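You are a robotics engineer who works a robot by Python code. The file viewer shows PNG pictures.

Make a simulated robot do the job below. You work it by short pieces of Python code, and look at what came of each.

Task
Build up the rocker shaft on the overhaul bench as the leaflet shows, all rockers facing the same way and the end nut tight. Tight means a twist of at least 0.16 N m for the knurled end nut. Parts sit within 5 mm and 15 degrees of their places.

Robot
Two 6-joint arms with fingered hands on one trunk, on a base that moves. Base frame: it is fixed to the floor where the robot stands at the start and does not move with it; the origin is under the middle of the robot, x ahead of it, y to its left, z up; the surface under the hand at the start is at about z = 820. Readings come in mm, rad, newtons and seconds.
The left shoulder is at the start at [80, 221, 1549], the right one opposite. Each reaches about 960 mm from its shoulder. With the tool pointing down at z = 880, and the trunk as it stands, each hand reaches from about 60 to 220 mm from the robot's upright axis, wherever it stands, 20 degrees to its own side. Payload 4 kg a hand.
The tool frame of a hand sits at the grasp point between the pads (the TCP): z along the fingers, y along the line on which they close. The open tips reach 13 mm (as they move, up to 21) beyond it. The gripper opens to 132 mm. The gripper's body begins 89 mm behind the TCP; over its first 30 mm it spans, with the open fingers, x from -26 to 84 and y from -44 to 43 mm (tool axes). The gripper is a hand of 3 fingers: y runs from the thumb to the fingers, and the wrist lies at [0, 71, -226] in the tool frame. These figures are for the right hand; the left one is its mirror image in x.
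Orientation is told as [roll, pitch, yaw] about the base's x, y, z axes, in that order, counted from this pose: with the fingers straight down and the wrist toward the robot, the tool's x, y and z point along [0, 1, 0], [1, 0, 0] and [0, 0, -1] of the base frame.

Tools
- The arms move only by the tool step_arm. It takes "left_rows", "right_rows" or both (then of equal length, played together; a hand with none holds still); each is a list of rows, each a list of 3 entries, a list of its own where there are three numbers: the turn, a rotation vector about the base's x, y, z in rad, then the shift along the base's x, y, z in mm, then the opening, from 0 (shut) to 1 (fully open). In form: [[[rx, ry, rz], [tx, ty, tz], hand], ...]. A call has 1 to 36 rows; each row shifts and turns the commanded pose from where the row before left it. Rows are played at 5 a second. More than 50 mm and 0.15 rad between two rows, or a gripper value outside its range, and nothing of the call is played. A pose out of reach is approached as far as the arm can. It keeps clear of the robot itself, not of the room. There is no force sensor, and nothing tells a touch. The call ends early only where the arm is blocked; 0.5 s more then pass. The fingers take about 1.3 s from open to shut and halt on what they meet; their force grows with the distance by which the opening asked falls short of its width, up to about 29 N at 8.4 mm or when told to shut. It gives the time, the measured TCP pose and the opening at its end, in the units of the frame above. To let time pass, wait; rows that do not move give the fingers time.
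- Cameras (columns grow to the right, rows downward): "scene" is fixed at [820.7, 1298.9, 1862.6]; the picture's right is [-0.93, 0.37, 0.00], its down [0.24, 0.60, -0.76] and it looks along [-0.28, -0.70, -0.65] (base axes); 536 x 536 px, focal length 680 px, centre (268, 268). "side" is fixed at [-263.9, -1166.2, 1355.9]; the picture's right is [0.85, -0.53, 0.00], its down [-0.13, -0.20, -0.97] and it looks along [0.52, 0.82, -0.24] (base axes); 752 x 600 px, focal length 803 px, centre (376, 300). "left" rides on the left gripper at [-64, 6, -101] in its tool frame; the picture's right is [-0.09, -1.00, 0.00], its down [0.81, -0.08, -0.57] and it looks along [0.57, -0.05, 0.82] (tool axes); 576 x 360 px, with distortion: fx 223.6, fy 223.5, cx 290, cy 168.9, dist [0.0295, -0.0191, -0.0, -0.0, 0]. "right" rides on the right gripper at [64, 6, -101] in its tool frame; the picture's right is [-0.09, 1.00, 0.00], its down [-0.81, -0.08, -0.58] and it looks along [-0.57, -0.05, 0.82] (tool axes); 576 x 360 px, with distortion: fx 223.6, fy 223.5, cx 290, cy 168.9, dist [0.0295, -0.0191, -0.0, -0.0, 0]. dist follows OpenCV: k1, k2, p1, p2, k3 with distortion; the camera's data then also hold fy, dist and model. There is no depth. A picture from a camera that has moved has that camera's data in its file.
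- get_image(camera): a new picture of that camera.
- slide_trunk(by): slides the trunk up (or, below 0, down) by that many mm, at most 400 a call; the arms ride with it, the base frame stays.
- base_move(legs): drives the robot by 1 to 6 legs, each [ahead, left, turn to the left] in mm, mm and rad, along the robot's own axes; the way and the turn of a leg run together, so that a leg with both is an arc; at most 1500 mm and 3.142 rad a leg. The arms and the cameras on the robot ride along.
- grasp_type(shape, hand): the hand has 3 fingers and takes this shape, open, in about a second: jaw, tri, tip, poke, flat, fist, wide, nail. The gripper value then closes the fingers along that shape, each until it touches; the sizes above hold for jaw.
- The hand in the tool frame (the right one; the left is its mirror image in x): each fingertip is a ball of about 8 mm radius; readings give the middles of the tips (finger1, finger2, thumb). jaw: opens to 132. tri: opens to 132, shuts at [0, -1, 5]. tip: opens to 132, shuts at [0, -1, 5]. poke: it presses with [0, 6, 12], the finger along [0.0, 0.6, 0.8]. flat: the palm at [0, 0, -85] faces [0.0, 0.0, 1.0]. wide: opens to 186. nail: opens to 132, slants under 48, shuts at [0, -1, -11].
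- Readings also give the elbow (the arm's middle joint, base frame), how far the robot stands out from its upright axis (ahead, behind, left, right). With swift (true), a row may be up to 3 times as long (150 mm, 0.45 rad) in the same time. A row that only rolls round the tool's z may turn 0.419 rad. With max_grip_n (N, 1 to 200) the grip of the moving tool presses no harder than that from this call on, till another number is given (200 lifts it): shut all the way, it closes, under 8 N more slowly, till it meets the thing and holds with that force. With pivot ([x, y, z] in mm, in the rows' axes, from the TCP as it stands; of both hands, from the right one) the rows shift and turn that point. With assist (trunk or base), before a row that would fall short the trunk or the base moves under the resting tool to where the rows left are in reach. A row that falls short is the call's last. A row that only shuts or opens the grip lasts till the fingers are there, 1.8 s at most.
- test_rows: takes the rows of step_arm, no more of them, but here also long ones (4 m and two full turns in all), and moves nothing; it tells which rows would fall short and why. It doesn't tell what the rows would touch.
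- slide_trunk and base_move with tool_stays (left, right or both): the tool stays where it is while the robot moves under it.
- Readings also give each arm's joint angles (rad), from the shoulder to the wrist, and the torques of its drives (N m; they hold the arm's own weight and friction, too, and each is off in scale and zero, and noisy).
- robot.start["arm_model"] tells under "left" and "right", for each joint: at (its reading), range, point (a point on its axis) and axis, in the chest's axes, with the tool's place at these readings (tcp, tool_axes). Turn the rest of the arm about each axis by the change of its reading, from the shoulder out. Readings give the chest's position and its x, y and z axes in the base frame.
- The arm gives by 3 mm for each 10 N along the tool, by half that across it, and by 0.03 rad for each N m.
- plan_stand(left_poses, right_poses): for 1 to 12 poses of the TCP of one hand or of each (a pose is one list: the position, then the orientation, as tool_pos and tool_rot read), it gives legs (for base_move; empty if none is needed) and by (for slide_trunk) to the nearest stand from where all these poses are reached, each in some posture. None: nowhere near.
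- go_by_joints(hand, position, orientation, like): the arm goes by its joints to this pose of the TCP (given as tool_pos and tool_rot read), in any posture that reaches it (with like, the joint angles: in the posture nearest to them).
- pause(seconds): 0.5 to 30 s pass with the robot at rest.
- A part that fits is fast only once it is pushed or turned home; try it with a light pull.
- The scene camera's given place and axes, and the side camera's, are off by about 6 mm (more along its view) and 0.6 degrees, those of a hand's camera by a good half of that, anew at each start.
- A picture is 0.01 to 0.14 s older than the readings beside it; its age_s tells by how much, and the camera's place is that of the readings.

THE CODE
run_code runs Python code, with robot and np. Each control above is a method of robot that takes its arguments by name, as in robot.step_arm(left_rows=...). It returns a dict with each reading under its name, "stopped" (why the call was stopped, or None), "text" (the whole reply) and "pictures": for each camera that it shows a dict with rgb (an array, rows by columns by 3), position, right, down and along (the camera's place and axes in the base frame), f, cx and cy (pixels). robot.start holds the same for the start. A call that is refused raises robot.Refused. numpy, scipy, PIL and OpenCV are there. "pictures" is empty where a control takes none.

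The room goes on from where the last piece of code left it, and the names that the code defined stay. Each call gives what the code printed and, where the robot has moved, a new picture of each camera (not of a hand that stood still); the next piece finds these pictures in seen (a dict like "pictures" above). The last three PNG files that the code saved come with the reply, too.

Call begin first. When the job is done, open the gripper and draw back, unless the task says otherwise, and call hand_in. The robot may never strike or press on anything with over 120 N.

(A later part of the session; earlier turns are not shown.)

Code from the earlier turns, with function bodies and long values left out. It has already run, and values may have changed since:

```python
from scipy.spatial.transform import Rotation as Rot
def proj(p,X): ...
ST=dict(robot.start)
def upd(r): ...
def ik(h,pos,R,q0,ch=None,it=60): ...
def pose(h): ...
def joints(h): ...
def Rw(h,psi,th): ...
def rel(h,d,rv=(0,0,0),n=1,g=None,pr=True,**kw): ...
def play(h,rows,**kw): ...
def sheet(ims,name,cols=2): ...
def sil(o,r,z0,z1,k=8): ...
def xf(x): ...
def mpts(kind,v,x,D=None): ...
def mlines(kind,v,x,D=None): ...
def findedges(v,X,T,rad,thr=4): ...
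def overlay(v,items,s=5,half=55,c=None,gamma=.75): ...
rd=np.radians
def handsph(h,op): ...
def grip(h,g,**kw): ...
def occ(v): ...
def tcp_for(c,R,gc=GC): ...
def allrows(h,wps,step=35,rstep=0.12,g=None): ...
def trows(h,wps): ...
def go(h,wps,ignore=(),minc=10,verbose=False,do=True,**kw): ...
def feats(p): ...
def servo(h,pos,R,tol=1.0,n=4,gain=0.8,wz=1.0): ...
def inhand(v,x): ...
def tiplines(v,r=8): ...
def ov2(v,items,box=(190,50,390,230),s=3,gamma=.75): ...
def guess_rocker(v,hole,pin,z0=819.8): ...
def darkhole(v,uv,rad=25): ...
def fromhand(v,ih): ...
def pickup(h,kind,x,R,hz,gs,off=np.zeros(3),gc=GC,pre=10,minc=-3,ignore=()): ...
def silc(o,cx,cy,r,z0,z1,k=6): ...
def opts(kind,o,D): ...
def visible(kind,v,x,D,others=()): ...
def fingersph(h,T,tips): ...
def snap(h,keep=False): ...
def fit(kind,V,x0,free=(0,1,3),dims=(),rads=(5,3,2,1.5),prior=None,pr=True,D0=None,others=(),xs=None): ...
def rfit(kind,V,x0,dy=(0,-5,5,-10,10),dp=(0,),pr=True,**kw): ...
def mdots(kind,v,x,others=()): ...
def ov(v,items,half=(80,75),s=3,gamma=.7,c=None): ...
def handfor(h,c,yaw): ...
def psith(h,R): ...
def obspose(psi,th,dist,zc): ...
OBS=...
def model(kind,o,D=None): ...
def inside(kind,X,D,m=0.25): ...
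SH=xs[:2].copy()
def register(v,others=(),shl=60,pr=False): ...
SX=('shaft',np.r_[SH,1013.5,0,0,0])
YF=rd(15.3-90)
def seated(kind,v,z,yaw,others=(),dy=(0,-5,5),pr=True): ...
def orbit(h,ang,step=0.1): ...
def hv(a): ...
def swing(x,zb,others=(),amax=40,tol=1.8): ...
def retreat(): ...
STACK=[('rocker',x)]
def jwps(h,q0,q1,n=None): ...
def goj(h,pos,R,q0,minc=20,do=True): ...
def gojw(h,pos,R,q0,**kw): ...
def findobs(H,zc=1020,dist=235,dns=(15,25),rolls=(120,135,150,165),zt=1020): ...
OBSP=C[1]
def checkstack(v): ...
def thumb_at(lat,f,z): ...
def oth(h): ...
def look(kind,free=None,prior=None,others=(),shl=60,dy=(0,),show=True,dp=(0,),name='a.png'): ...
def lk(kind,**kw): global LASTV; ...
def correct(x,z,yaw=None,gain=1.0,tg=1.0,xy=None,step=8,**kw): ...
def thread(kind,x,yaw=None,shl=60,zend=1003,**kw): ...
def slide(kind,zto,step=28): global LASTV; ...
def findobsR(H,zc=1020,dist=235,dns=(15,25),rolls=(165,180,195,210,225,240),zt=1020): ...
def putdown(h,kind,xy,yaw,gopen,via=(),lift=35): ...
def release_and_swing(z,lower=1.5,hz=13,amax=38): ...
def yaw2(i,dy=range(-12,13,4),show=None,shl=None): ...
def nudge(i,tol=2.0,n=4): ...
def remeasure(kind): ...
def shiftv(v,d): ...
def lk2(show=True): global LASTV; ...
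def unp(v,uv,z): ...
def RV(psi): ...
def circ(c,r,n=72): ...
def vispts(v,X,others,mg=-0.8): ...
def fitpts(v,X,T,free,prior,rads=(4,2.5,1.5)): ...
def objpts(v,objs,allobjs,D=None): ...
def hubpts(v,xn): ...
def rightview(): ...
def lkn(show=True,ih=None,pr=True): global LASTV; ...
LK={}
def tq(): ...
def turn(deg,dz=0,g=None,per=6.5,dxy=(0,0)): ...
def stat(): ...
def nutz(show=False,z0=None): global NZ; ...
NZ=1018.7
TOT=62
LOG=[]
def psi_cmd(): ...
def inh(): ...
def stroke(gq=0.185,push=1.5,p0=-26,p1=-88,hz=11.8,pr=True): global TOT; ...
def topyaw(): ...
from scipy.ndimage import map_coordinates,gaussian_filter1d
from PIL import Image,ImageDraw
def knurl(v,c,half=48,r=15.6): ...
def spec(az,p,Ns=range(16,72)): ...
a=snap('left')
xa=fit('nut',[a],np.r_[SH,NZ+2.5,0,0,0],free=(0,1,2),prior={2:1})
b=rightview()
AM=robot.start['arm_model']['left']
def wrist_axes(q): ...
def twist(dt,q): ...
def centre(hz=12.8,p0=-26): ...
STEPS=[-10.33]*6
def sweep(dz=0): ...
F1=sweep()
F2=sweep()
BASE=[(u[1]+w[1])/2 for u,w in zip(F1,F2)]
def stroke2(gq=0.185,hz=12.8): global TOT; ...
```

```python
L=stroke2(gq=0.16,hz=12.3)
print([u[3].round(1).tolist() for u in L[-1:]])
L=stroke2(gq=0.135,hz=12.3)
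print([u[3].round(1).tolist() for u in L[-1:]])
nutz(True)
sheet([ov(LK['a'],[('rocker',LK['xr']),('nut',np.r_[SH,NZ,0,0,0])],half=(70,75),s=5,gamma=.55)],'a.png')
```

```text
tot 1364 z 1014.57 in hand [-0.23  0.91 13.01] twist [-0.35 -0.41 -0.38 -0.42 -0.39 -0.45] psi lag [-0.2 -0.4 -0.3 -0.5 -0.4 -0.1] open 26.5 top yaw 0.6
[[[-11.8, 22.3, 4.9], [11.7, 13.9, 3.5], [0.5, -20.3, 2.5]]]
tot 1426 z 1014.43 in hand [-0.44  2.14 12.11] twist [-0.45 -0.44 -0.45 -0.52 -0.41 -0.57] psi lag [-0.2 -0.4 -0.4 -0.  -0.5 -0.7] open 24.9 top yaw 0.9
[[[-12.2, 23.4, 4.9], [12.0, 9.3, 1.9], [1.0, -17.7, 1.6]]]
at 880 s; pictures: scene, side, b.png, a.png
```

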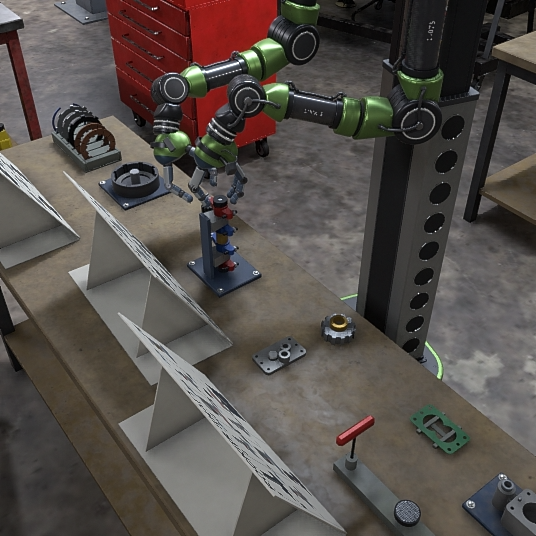

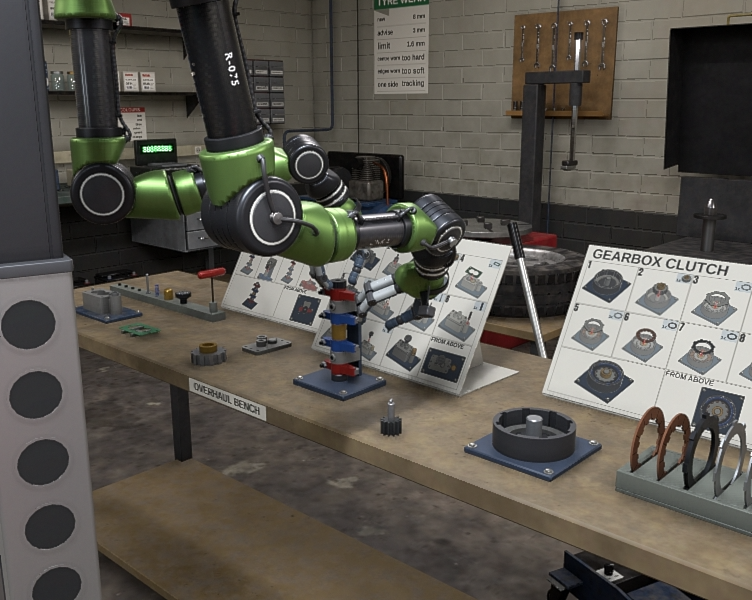

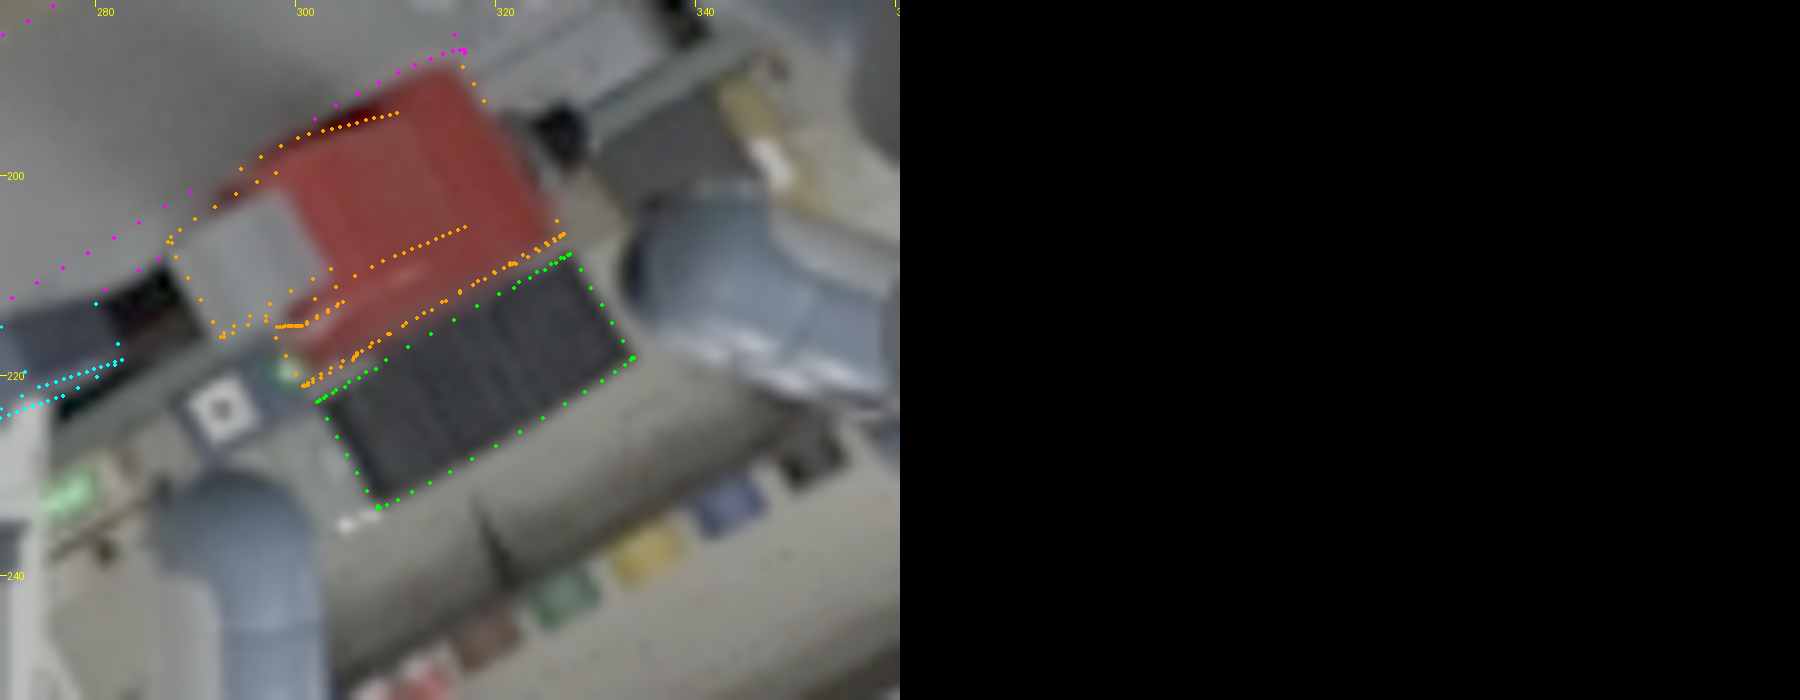

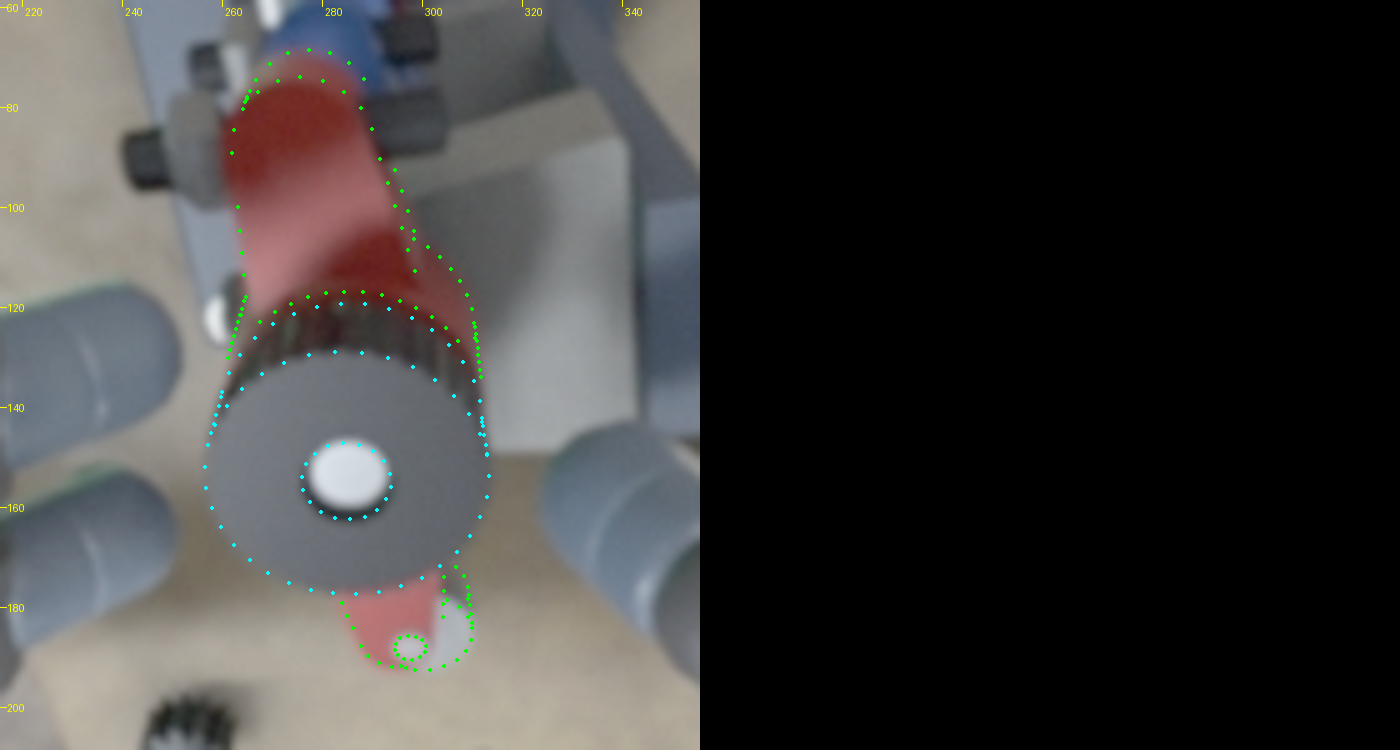

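```python
c=centre(12.3,p0=-60);print(c)
play('left',[[[0,0,0],[0,0,0],0.24],[[0,0,0],[0,0,0],0.19]]);t0=tq();z0=nutz()[2]
rel('left',[0,0,3],n=2);print('pull: torque change',tq()-t0,'nut z %.2f -> %.2f'%(z0,nutz()[2]))
rel('left',[0,0,-3],n=2,pr=False);play('left',[[[0,0,0],[0,0,0],0.25],[[0,0,0],[0,0,0],0.31]])
L=stroke2(gq=0.165,hz=12.3)
```

```text
[-1.06  1.29 12.13]
cmd [0 0 3] got [-0.6 -0.7  2. ] rot [0. 0. 0.] pos [ 460.9  120.  1030.8] open 26.5 t 884.4
pull: torque change [-0.05  1.91 -0.01  2.03 -0.3   0.3   0.05] nut z 1014.65 -> 1014.60
tot 1488 z 1014.55 in hand [-0.03  0.95 11.82] twist [-0.37 -0.37 -0.35 -0.42 -0.41 -0.3 ] psi lag [-0.3 -0.3 -0.4 -0.8 -0.5 -0.4] open 26.8 top yaw 1.0
at 898 s; pictures: scene, side
```

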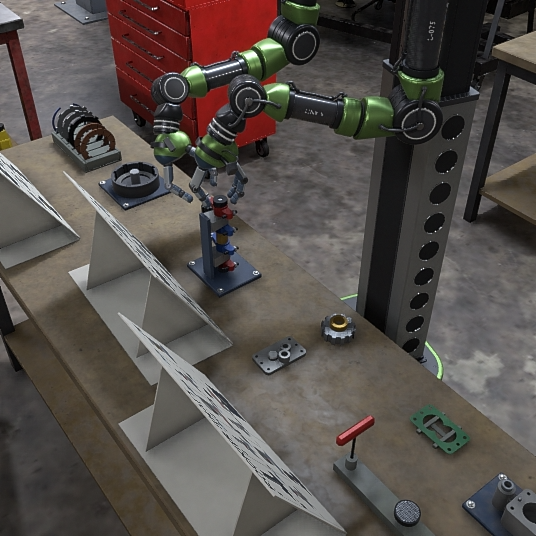

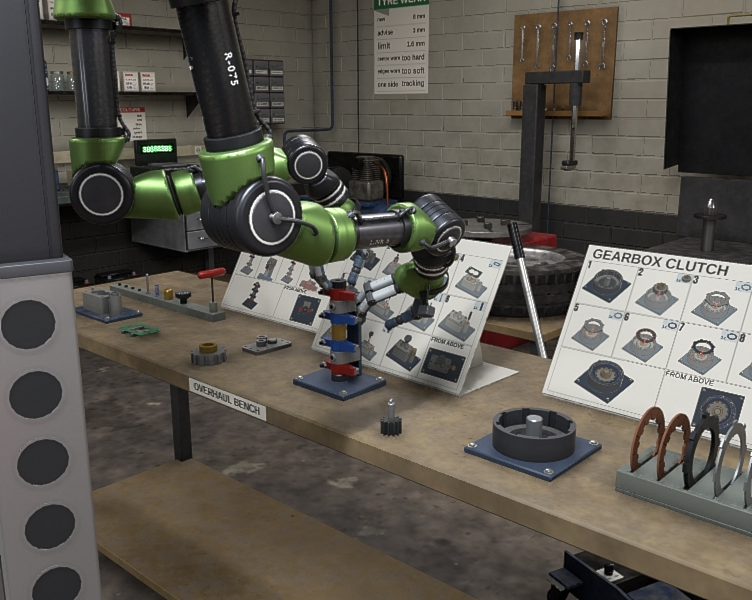

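```python
grip('left',0.38)
rel('left',[0,0,45],n=6)
STACK.append(('nut',np.r_[SH,1014.5,0,0,0]))
go('left',[([455,190,1085],Rw('left',-80,0))],verbose=True)
print(OBS,OBSP,psith('left',OBS[1]),psith('left',OBSP[1]))
a=snap('left');b=snap('right')
sheet([ov(a,STACK,half=(75,85),s=4,c=np.r_[SH,960],gamma=.6),ov(b,STACK,half=(90,95),s=4,c=np.r_[SH,930],gamma=.6)],'a.png')
```

```text
left open 49.3 [[-12.1, 33.2, 4.9], [12.0, 33.1, 5.7], [1.0, -34.2, 3.8]]
cmd [ 0  0 45] got [ 0.4  0.4 45. ] rot [ 0. -1.  0.] pos [ 459.8  118.6 1073.8] open 49.7 t 900.0
Traceback (most recent call last):
  File "code140", line 4, in <module>
    go('left',[([455,190,1085],Rw('left',-80,0))],verbose=True)
    ~~^^^^^^^^^^^^^^^^^^^^^^^^^^^^^^^^^^^^^^^^^^^^^^^^^^^^^^^^^
  File "code39", line 18, in go
    ok,mm,q=checkpath(h,wps,ignore=ignore,minc=minc,verbose=verbose,op=op)
            ~~~~~~~~~^^^^^^^^^^^^^^^^^^^^^^^^^^^^^^^^^^^^^^^^^^^^^^^^^^^^^
  File "code10", line 67, in checkpath
    qn,e=ik(h,p,R,q,ch); mj=max(mj,np.abs(qn-q).max());q=qn
         ~~^^^^^^^^^^^^
  File "code3", line 27, in ik
    q=np.array(q0,float);rg=np.array(AM[h]['range'])
                                     ~~^^^
KeyError: 'left'
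at 900 s; pictures: scene, left, side
```

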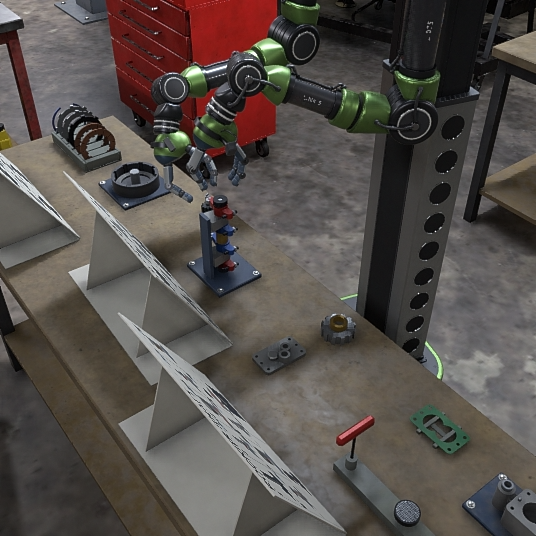

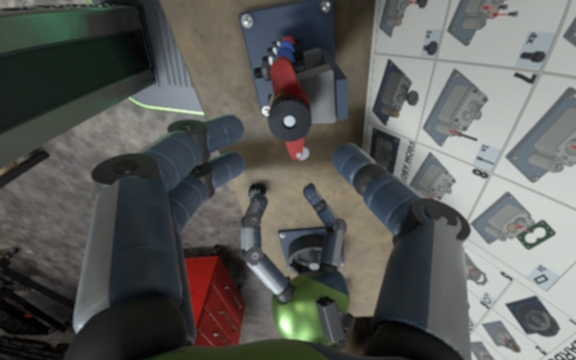

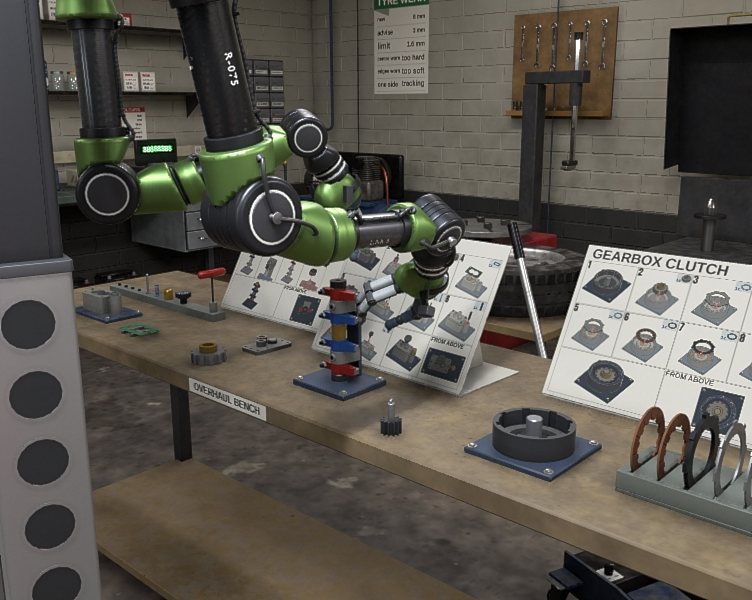

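```python
AML=AM;AM=robot.start['arm_model']
print(ik('left',*pose('left'),joints('left')),joints('left'))
print(OBS[0],OBSP[0],psith('left',OBS[1]),psith('left',OBSP[1]))
go('left',[([450,260,1075],Rw('left',-70,0))],verbose=True)
try: go('left',[([430,300,1020],Rw('left',-55,15))],verbose=True,do=False)
except Exception as e: print(e)
```

```text
(array([-0.31, -0.1 ,  0.  ,  2.05, -0.21, -1.3 , -2.82]), np.float64(6.425108932491044e-05)) [-0.32 -0.11  0.    2.07 -0.22 -1.31 -2.82]
[389.17 214.64 981.35] [439.43 240.92 978.52] (np.float64(-31.125859091912513), np.float64(36.534843929402626)) (np.float64(-40.17683883954626), np.float64(14.45107549380692))
  wp [ 450.  260. 1075.] [ 0.05 -0.17  0.    2.12 -0.2  -1.28 -2.85] err 0.000 mg 0.15 {'shaft': 44, 'stack': 48}
  ok True min margin 0.15 max jump 0.04
left at [ 451.5  258.9 1083. ] err [ 1.5 -1.1  8. ] aerr [ -1.  -3. -22.] open 49.7 t 901.6
  wp [ 430.  300. 1020.] [ 0.32 -0.28  0.    2.03  0.01 -1.01 -2.76] err 0.000 mg 0.24 {}
  ok True min margin 0.15 max jump 0.05
at 902 s; pictures: scene, left, side
```

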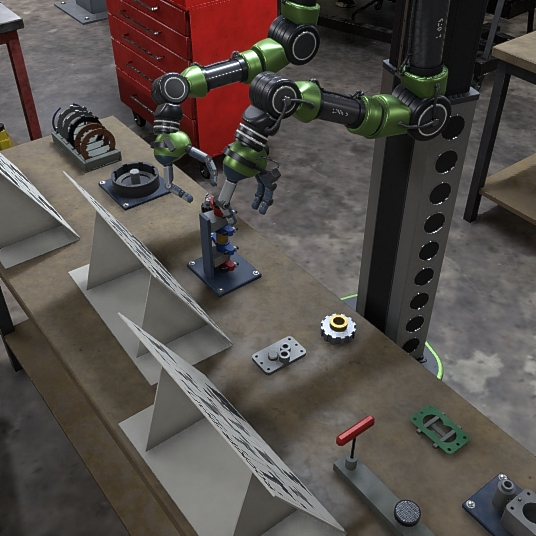

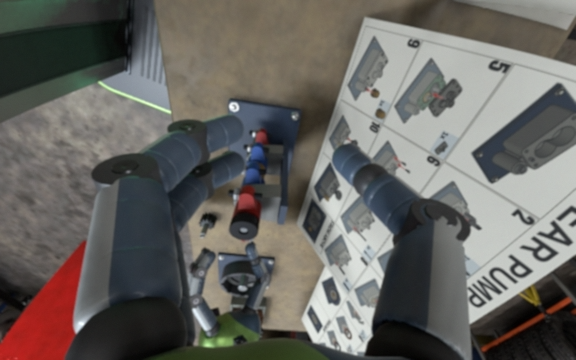

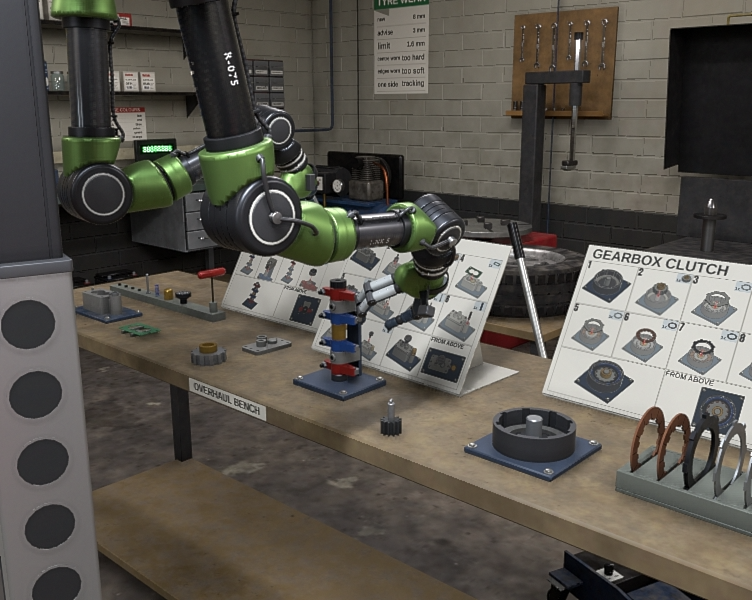

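```python
go('left',[([420,270,1030],Rw('left',-45,15)),([392,225,985],Rw('left',-31,30))],verbose=True)
a=snap('left');b=snap('right')
for v in (a,b):
    X,T=objpts(v,[SX]+STACK,[SX]+STACK);d,q=fitpts(v,X,T,(0,1,2),(2,2,2));shiftv(v,-d);print(d,q)
for i,(k,x) in enumerate(STACK):
    oth_=[SX]+STACK[:i]+STACK[i+1:]
    if k in('rocker','ped'):
        x2=rfit(k,[a,b],np.r_[SH,x[2],YF if k=='rocker' else x[3],0,0],dy=range(-12,13,4),free=(2,3),prior={2:1.5},others=oth_,rads=(3,2,1.5),pr=False);STACK[i]=(k,x2)
        print(i,k,'z %.1f yaw err %.1f'%(x2[2],np.degrees(x2[3]-YF)))
sheet([ov(a,STACK,half=(80,100),s=4,c=np.r_[SH,950],gamma=.6),ov(b,STACK,half=(90,100),s=4,c=np.r_[SH,930],gamma=.6)],'a.png')
Image.fromarray(a['rgb']).resize((1440,900),Image.LANCZOS).save('b.png')
import glob;print(sorted(glob.glob('*.png')))
```

```text
wp [ 420.  270. 1030.] [ 0.16 -0.34  0.    2.1  -0.25 -1.07 -2.38] err 0.000 mg 0.46 {}
  wp [392. 225. 985.] [ 0.01 -0.53  0.    2.03 -0.51 -0.78 -1.7 ] err 0.000 mg 0.54 {}
  ok True min margin 0.18 max jump 0.15
left at [391.5 222.1 989.2] err [-0.5 -2.9  4.2] aerr [  9.  -2. -13.] open 49.7 t 903.8
[ 0.47 -0.15  0.98] (208, 423)
[-1.43  0.71  0.11] (453, 724)
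0 rocker z 845.2 yaw err -0.9
1 ped z 866.4 yaw err 0.5
2 rocker z 891.3 yaw err -0.2
4 rocker z 945.2 yaw err 0.1
5 ped z 966.6 yaw err 1.5
6 rocker z 991.5 yaw err 0.9
['a.png', 'b.png', 'c.png', 'kleft.png', 'kright.png']
at 904 s; pictures: scene, left, side, a.png, b.png
```

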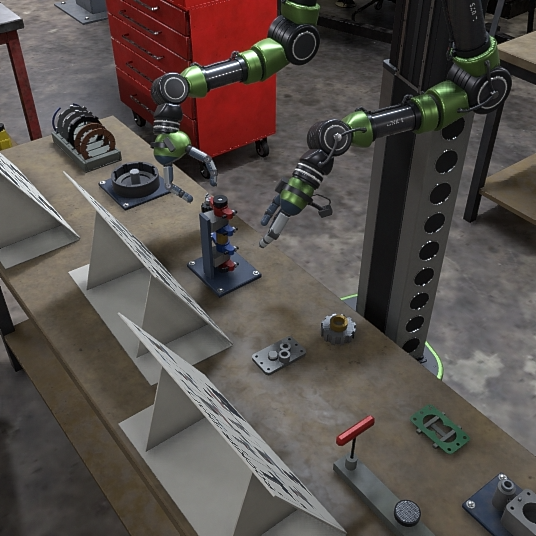

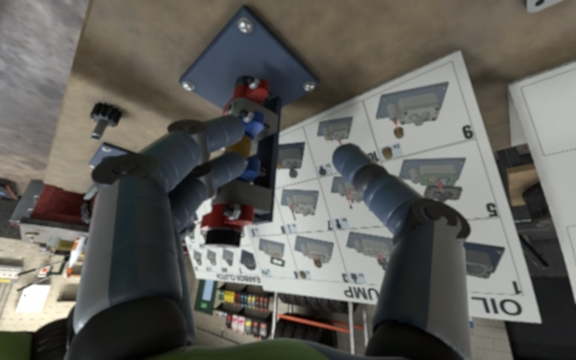

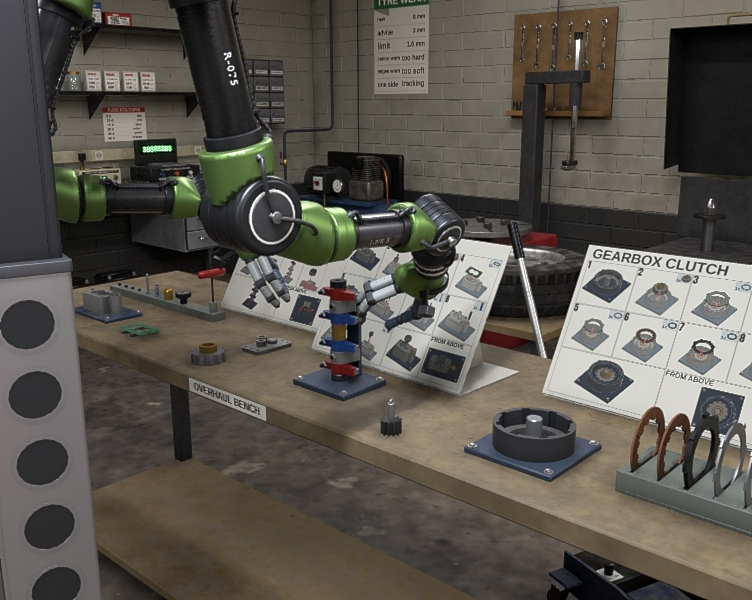

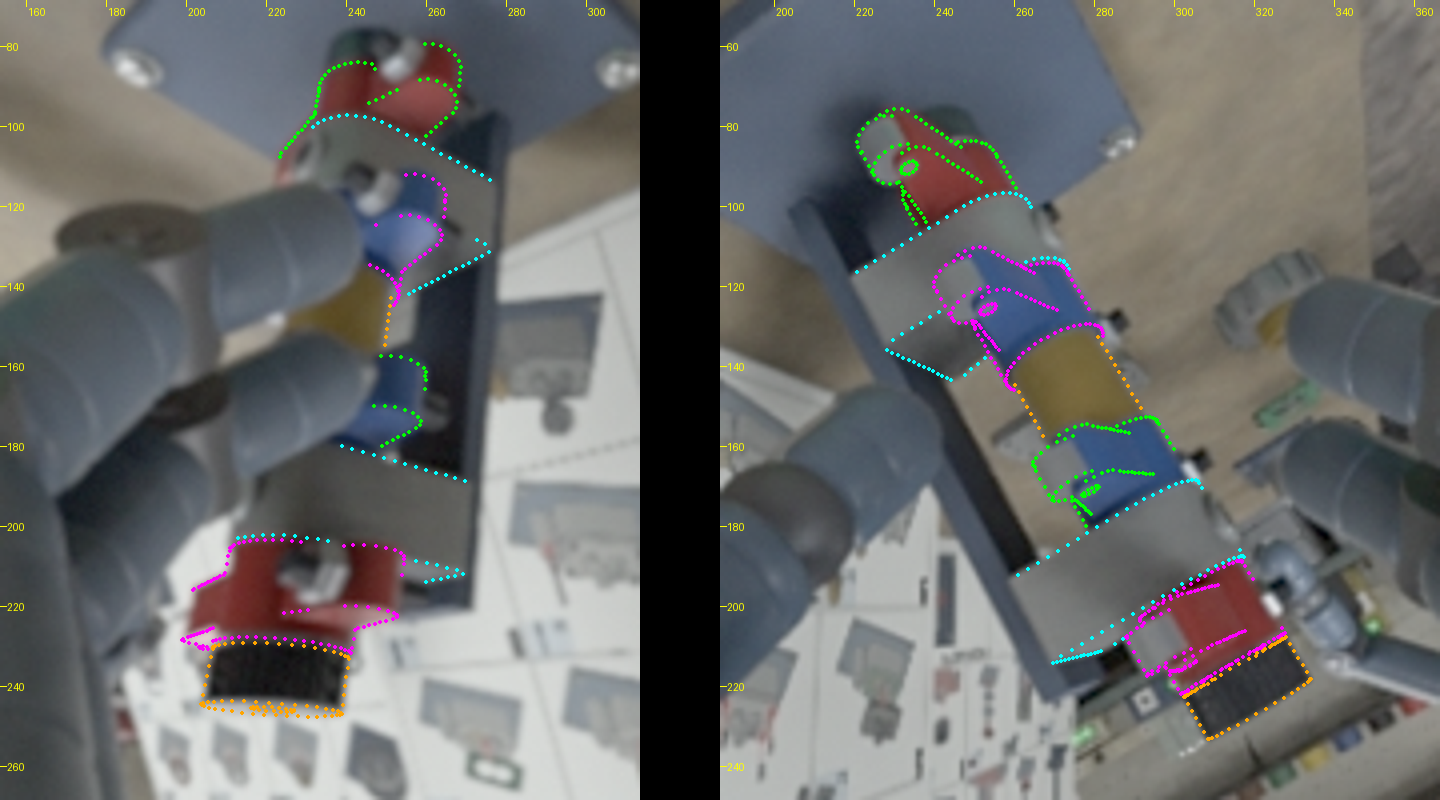

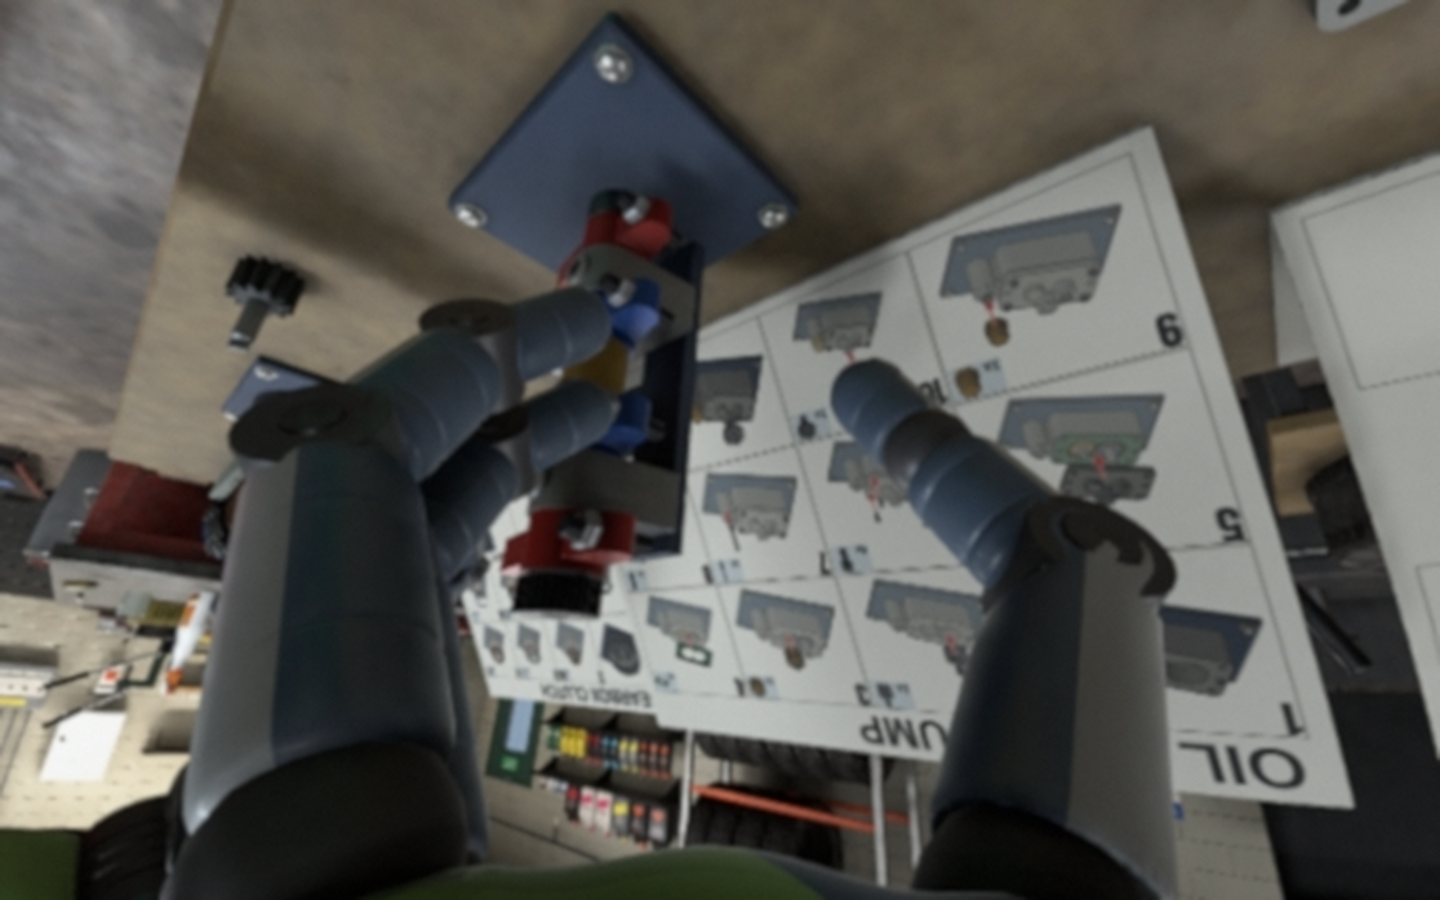

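```python
go('left',[([430,290,1030],Rw('left',-35,10)),([450,420,1040],Rw('left',-10,0)),([455,520,1000],Rw('left',12,15))],verbose=True)
go('right',[([490,-170,1080],Rw('right',70,15))],verbose=True)
a=snap('left')
Image.fromarray(a['rgb'][::-1,::-1]).resize((1728,1080),Image.LANCZOS).save('b.png')
```

```text
wp [ 430.  290. 1030.] [ 0.12 -0.26  0.    2.05 -0.43 -1.21 -2.21] err 0.000 mg 0.51 {}
  wp [ 450.  420. 1040.] [ 0.35  0.01  0.    1.83 -0.59 -1.47 -2.14] err 0.000 mg 0.54 {}
  wp [ 455.  520. 1000.] [ 0.58  0.05  0.    1.65 -0.59 -1.24 -1.78] err 0.000 mg 0.76 {}
  ok True min margin 0.49 max jump 0.13
left at [ 454.1  516.  1005.3] err [-0.9 -4.   5.3] aerr [  7.   2. -19.] open 49.7 t 907.3
  wp [ 490. -170. 1080.] [-0.06 -0.12  0.    2.06 -0.08 -1.21 -2.64] err 0.000 mg 0.37 {}
  ok True min margin 0.31 max jump 0.06
right at [ 490.5 -169.9 1083.4] err [0.5 0.1 3.4] aerr [3. 4. 0.] open 50.8 t 908.9
at 909 s; pictures: scene, right, left, side, b.png
```

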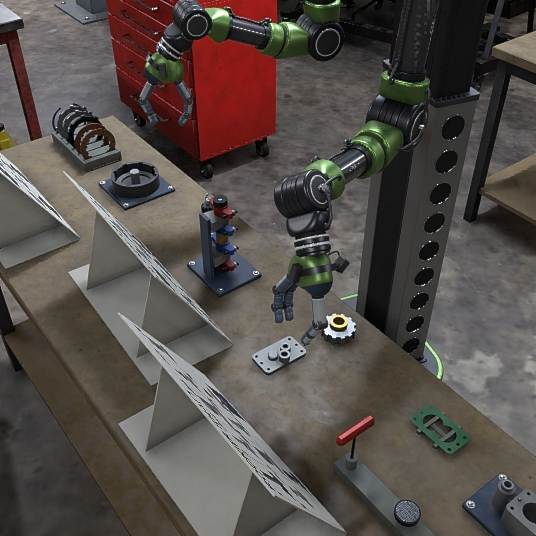

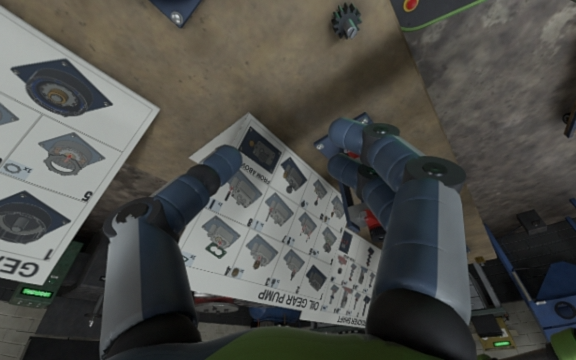

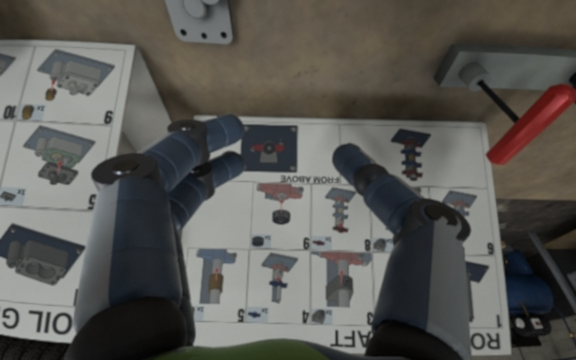

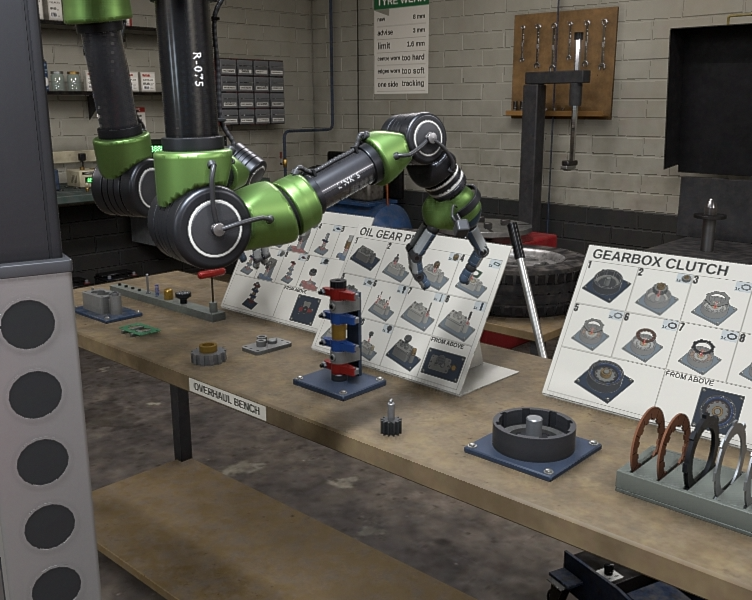

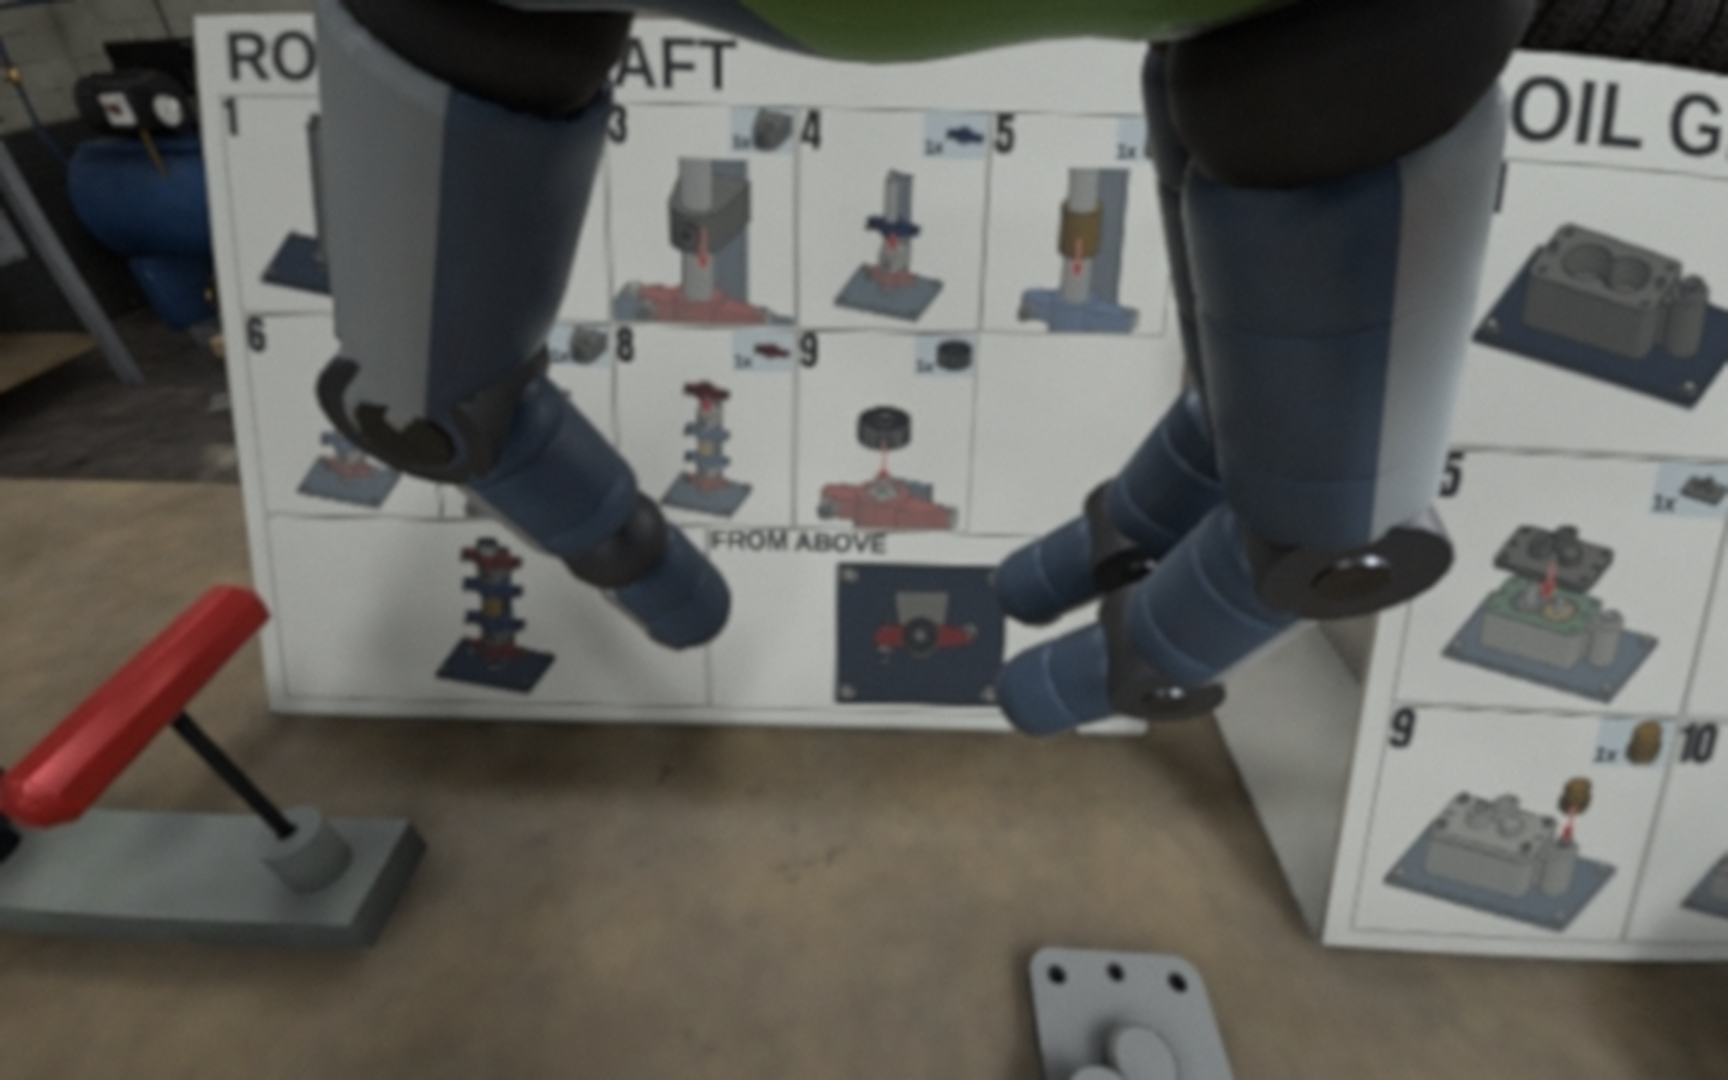

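```python
go('left',[([420,470,1085],Rw('left',-10,8))],verbose=True,g=1.0)
go('right',[([470,-190,1100],Rw('right',70,15))],verbose=True,g=1.0)
r_=upd(robot.pause(seconds=2));print(ST['left_opening'],ST['right_opening'])
s=robot.get_image(camera='side')['pictures']['side']['rgb'];c_=robot.get_image(camera='scene')['pictures']['scene']['rgb']
im=Image.new('RGB',(1500,840));im.paste(Image.fromarray(s[265:405,280:400]).resize((720,840),Image.LANCZOS),(0,0));im.paste(Image.fromarray(c_[180:300,170:280]).resize((770,840),Image.LANCZOS),(725,0));im.save('a.png')
```

```text
wp [ 420.  470. 1085.] [ 0.56 -0.04  0.    2.01 -0.43 -1.4  -2.3 ] err 0.000 mg 0.55 {}
  ok True min margin 0.55 max jump 0.07
left at [ 419.1  467.3 1089.6] err [-0.9 -2.7  4.6] aerr [  5.   1. -19.] open 131.8 t 910.3
  wp [ 470. -190. 1100.] [-0.   -0.16  0.    2.16 -0.04 -1.26 -2.7 ] err 0.000 mg 0.30 {}
  ok True min margin 0.30 max jump 0.03
right at [ 469.1 -191.  1103.2] err [-0.9 -1.   3.2] aerr [2. 2. 2.] open 126.4 t 911.1
131.9 131.5
at 913 s; pictures: scene, right, left, side, a.png
```

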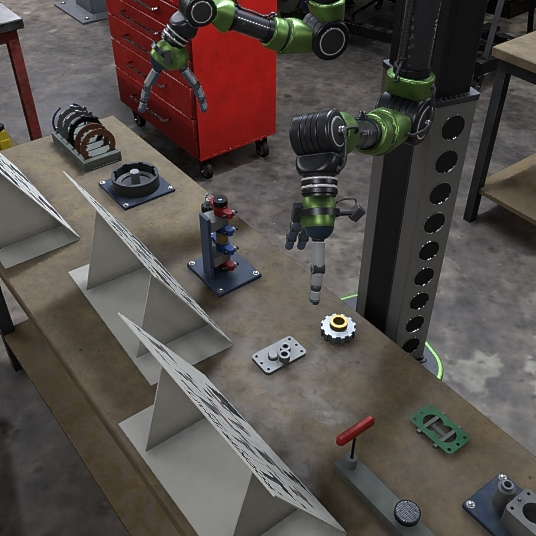

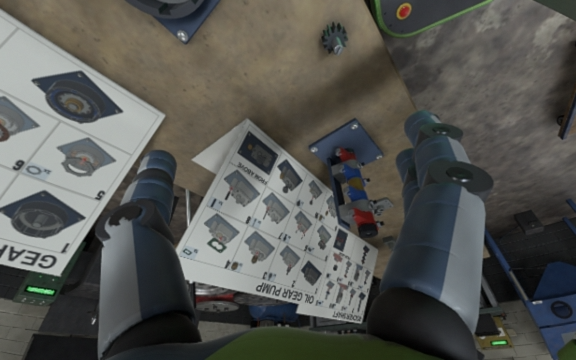

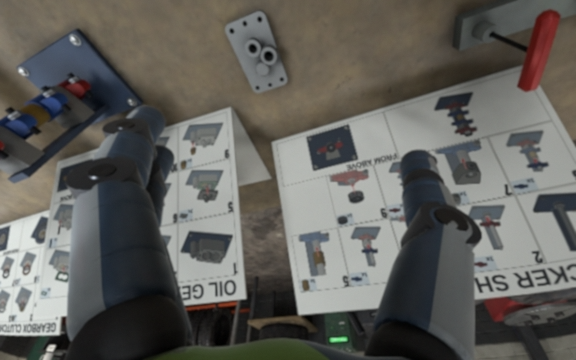

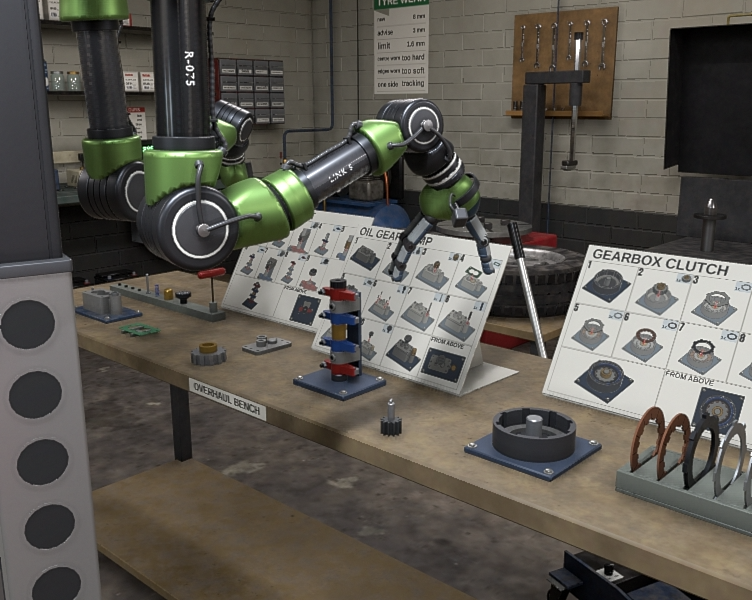

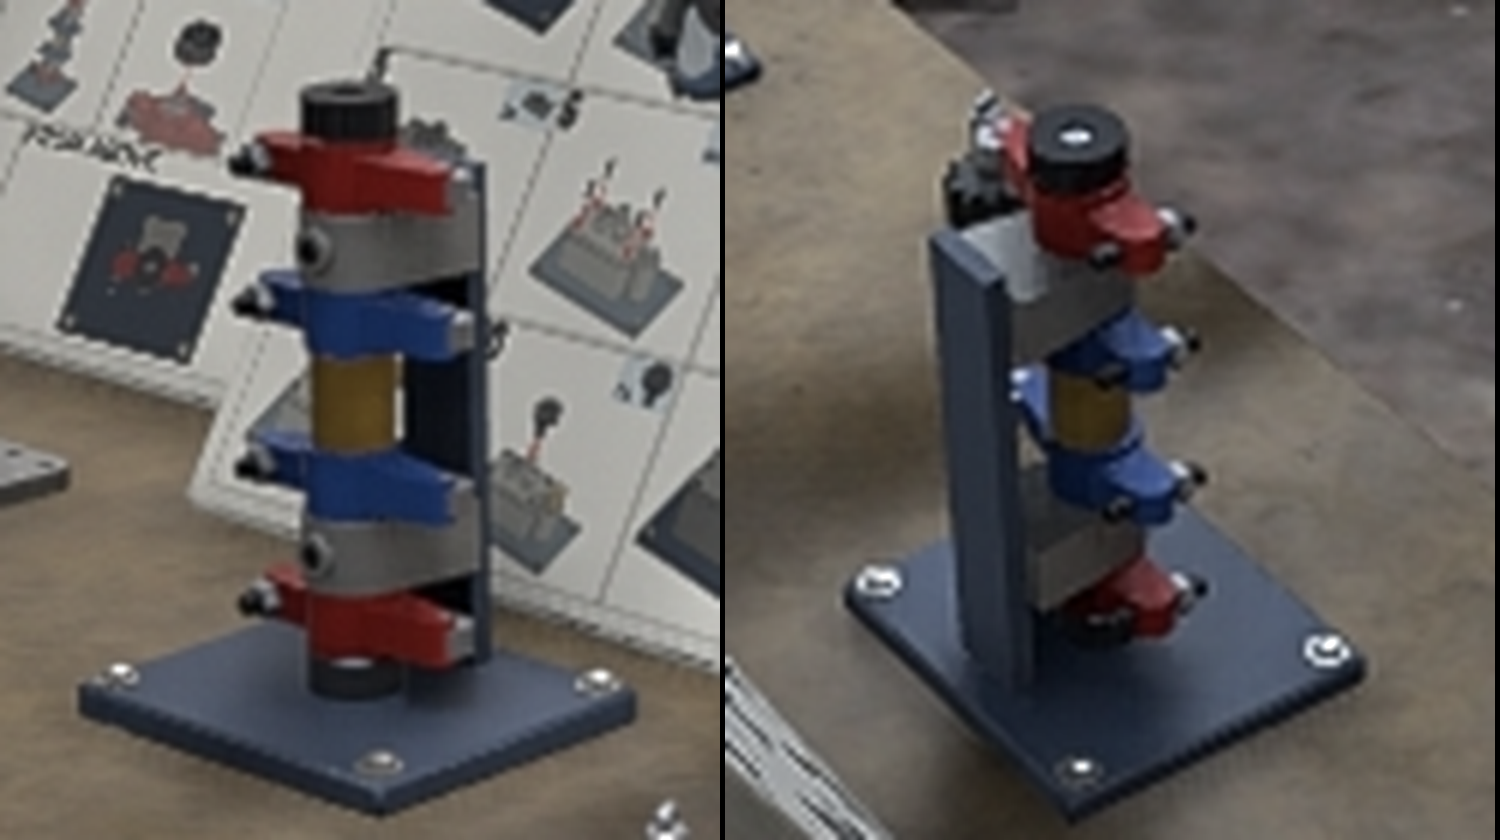

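Request:
hand_in()

```text
Handed in.
```

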